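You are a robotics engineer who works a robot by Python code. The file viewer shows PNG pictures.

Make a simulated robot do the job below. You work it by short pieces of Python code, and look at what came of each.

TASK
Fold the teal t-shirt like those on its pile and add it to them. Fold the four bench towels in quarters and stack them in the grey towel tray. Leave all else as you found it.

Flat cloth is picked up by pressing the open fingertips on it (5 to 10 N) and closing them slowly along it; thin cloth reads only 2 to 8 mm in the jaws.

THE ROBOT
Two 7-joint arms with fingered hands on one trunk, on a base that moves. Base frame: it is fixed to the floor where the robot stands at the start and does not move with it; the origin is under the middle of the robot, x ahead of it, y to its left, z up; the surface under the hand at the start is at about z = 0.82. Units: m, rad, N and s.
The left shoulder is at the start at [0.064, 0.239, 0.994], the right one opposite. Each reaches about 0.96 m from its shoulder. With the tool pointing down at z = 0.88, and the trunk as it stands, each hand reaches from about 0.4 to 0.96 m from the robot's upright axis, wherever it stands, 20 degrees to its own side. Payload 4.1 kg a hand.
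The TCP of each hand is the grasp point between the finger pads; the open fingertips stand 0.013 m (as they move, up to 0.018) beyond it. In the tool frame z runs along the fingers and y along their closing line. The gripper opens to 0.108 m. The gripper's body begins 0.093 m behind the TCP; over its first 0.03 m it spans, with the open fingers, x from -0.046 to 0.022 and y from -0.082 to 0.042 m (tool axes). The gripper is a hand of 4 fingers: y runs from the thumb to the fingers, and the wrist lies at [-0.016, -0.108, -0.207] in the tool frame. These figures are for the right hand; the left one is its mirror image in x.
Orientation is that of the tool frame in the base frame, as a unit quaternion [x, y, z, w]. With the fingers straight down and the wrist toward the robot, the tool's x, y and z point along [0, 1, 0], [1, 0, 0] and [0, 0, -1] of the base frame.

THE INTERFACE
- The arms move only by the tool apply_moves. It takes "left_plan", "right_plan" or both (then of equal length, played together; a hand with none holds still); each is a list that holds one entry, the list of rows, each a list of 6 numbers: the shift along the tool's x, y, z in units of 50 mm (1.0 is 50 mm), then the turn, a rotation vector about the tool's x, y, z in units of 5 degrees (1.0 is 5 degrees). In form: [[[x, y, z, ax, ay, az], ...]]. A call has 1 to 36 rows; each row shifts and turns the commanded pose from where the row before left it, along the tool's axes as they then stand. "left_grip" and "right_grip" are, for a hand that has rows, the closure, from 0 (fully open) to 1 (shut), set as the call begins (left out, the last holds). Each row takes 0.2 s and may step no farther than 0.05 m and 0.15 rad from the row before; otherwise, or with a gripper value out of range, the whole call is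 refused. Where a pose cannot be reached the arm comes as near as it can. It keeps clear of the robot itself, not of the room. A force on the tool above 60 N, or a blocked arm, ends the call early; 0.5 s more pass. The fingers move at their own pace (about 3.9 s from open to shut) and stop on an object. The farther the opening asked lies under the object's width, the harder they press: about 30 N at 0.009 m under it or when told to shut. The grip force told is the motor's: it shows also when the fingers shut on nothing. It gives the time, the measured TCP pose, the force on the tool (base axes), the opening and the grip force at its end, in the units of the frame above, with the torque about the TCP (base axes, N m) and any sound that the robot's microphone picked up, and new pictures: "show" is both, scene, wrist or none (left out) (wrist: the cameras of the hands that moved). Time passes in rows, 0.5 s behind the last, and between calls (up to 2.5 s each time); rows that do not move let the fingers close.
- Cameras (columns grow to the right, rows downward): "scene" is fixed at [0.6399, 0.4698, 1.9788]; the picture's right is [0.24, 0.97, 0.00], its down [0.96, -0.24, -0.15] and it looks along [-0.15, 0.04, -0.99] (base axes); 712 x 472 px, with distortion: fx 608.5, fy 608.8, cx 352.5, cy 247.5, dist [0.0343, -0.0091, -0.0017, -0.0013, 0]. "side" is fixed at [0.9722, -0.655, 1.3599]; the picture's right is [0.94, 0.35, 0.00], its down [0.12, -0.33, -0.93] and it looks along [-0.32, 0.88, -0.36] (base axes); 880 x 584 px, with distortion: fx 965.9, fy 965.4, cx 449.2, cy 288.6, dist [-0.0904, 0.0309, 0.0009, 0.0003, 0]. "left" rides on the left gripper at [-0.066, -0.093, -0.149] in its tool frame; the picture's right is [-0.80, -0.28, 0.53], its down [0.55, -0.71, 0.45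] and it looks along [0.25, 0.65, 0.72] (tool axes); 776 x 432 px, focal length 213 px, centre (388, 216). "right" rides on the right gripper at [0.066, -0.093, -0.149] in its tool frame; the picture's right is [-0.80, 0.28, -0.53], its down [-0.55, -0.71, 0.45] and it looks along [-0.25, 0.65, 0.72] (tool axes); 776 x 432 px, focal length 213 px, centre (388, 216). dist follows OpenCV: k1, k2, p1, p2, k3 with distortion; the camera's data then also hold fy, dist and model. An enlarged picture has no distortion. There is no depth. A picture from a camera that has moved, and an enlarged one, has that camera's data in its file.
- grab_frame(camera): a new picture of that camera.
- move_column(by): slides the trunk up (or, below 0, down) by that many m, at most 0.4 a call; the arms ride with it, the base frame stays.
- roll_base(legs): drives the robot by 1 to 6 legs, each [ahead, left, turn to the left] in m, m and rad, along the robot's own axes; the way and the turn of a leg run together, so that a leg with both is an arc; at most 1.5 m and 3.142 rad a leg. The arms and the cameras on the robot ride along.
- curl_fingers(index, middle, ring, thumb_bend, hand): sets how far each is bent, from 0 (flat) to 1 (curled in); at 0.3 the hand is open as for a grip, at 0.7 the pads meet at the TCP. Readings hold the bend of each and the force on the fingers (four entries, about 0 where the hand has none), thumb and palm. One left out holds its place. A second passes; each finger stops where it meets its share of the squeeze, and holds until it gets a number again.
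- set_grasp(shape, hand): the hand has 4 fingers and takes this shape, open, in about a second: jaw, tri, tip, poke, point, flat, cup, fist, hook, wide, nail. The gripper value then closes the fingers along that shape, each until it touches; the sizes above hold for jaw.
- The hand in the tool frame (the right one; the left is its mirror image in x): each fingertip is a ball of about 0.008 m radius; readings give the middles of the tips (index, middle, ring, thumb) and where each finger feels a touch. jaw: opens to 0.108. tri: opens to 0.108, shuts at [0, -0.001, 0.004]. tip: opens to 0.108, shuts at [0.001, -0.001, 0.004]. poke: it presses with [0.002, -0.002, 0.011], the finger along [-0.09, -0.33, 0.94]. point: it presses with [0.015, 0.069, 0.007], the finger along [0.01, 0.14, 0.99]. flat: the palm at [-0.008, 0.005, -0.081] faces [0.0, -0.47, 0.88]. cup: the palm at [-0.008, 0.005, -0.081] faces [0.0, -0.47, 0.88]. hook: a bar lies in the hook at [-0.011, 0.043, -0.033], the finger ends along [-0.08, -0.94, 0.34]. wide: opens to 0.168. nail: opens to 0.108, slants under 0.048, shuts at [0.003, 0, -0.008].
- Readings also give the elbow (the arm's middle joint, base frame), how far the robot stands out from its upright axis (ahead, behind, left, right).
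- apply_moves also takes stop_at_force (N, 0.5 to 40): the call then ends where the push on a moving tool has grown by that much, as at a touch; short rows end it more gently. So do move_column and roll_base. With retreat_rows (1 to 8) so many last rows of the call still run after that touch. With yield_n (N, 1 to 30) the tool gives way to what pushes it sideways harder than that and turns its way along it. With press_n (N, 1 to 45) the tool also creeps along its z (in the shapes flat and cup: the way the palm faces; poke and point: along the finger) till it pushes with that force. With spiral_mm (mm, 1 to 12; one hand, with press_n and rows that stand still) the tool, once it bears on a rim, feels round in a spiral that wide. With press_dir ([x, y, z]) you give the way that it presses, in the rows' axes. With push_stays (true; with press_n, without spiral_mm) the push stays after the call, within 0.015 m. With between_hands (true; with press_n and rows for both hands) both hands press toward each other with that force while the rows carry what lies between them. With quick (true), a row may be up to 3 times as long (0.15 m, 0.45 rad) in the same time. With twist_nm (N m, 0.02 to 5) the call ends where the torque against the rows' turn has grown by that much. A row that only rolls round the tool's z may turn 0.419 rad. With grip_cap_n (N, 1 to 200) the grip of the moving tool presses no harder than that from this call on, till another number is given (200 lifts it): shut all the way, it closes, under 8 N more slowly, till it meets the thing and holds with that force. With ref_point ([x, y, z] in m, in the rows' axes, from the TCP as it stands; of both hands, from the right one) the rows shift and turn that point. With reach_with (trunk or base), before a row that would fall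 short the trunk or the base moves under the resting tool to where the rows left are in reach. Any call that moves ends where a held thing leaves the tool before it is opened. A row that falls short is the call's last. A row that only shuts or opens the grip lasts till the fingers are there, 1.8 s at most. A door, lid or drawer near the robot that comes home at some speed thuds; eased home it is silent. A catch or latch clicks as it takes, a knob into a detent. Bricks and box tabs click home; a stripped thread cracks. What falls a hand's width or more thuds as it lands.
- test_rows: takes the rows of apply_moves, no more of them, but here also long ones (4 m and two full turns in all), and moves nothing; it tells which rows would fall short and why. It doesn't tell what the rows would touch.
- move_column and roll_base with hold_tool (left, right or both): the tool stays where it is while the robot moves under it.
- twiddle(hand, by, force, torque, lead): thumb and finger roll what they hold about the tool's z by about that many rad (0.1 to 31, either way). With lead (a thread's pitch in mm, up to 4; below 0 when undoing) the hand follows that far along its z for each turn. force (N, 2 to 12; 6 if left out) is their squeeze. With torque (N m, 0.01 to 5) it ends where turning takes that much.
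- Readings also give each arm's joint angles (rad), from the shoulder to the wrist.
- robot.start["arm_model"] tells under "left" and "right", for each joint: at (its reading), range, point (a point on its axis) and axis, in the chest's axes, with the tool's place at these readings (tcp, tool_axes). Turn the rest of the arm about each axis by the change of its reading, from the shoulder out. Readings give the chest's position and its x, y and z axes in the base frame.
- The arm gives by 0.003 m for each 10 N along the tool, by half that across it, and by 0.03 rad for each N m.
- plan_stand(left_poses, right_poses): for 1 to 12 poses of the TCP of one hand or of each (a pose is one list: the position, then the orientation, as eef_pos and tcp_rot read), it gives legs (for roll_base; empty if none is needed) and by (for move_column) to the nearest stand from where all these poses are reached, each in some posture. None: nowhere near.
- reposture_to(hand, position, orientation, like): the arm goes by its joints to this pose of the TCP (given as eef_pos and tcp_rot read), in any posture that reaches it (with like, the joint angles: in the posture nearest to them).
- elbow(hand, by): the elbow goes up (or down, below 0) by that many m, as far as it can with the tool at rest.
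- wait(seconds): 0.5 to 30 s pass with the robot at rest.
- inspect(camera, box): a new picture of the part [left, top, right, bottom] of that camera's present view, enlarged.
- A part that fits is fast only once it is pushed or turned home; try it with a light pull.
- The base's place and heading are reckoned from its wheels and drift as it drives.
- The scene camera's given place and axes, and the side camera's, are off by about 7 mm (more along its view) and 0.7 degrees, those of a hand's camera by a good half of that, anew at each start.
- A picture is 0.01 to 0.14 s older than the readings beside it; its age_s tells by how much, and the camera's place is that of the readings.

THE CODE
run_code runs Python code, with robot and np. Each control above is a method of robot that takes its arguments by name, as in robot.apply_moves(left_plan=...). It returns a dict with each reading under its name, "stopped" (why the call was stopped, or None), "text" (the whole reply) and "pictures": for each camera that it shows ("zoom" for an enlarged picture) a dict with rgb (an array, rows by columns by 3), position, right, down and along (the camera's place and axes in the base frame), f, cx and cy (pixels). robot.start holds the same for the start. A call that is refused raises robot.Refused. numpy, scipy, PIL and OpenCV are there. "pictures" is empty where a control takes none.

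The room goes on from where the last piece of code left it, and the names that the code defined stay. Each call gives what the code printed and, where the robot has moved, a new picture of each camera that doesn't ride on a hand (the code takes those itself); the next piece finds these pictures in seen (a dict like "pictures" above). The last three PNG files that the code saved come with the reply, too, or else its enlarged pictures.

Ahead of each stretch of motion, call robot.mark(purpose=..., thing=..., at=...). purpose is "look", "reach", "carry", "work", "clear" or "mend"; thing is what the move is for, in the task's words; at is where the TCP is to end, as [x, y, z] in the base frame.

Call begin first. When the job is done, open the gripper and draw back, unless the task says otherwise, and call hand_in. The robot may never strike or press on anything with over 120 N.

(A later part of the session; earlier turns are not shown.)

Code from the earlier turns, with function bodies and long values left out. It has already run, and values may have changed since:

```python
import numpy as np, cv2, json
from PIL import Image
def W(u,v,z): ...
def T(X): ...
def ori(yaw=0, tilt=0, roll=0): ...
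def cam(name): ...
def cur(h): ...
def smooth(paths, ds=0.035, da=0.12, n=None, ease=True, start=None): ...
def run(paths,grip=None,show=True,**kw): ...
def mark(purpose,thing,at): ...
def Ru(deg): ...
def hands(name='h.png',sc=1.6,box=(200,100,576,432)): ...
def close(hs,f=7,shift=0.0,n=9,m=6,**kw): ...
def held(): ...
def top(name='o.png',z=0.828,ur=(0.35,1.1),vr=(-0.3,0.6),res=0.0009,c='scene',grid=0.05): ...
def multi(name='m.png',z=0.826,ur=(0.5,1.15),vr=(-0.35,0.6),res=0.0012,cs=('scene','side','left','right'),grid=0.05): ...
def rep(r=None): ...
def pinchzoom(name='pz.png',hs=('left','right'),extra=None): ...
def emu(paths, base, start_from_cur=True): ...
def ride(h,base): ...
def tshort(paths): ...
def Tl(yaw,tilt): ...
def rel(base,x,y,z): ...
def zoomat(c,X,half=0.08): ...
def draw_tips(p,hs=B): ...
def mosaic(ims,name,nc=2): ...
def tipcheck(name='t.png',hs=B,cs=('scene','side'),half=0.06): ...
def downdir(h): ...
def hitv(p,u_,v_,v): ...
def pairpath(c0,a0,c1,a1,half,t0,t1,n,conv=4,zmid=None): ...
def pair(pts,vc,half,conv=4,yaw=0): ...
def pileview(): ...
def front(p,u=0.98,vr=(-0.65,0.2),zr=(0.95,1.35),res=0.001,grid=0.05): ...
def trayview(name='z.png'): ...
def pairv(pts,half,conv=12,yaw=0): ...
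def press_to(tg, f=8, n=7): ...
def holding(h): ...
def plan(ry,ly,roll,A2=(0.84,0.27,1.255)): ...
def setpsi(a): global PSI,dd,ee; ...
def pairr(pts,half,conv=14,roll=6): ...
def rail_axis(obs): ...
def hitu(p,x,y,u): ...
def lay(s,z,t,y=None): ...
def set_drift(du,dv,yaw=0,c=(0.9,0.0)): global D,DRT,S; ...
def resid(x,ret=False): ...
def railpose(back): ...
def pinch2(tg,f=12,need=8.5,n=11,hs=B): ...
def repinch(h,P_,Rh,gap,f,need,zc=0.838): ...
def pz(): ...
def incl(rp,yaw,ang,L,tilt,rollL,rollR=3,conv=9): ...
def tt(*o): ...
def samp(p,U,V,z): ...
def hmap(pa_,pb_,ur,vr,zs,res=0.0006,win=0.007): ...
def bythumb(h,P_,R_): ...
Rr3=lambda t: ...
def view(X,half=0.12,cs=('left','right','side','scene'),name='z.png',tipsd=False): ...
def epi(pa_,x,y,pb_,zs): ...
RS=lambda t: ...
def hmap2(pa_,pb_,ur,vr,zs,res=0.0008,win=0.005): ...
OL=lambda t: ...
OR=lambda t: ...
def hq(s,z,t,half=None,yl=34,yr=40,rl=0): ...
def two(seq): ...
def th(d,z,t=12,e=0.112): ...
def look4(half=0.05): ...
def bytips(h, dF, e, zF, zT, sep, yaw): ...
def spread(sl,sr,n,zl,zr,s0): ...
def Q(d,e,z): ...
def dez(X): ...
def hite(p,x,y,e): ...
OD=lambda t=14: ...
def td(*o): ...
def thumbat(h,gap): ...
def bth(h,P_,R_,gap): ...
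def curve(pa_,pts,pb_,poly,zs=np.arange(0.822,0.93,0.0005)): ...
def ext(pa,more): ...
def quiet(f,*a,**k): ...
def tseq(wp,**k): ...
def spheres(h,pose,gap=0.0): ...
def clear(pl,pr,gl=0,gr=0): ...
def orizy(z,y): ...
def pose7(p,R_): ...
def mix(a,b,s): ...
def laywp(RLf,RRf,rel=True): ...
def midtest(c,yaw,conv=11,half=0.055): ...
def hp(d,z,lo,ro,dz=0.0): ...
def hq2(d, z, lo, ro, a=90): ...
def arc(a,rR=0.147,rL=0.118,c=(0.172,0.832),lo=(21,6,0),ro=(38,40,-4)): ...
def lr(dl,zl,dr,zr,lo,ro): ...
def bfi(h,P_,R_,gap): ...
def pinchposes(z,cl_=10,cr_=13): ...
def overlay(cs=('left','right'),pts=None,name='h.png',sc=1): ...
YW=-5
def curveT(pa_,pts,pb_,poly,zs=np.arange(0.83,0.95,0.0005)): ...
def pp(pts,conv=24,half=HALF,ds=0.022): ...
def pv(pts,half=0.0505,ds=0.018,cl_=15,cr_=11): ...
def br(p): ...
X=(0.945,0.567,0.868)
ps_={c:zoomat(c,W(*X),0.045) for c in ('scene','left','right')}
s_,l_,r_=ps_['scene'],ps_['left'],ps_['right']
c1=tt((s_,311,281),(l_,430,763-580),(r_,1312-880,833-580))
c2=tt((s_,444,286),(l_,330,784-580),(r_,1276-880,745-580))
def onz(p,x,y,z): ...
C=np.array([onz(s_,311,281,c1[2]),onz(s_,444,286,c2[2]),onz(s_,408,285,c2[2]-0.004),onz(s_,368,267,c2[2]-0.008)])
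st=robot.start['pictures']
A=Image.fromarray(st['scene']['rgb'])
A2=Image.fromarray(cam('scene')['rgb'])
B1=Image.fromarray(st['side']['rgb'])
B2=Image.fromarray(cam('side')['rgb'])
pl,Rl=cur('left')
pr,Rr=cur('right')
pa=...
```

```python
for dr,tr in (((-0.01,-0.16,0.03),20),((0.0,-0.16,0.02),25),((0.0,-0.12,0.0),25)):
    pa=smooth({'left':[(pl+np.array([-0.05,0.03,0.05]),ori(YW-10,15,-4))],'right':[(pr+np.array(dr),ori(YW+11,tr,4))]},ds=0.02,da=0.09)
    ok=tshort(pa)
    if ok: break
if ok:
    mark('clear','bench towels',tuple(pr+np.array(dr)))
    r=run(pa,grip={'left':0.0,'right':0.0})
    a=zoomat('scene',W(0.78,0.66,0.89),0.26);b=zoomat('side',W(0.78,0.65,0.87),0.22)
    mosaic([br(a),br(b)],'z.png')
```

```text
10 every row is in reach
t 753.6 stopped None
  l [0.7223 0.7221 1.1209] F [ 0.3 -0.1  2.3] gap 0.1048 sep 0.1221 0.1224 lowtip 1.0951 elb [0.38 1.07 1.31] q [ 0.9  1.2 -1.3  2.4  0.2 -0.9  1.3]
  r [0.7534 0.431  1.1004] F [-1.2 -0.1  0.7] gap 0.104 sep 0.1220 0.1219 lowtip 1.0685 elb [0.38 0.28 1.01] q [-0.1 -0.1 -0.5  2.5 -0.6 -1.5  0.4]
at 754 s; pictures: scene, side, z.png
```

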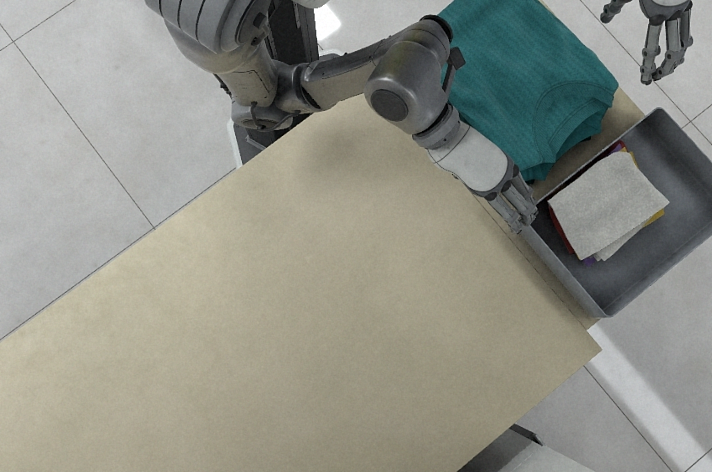

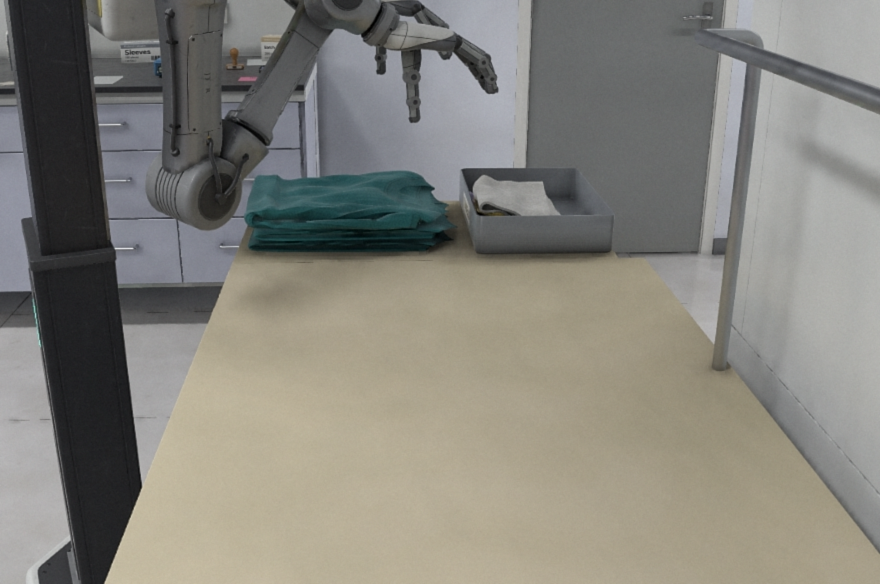

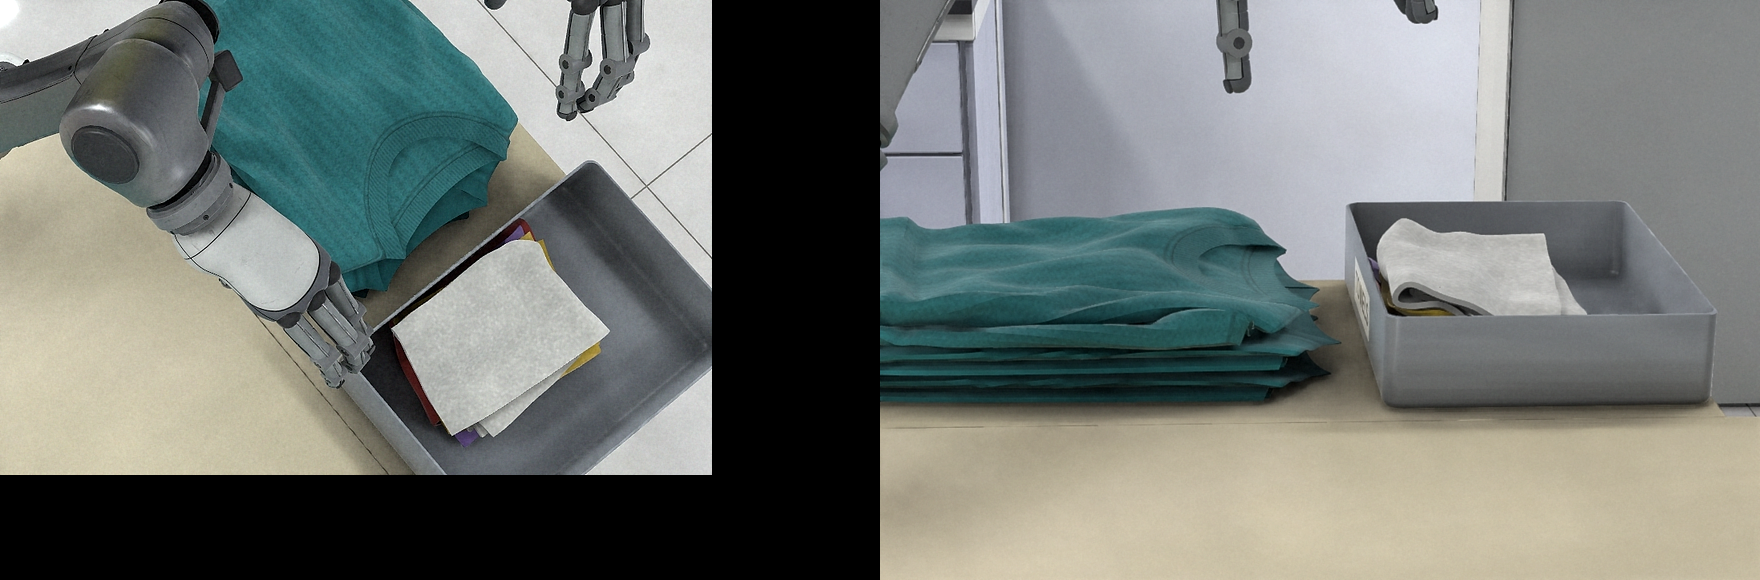

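Request:
hand_in()

```text
Handed in.
```

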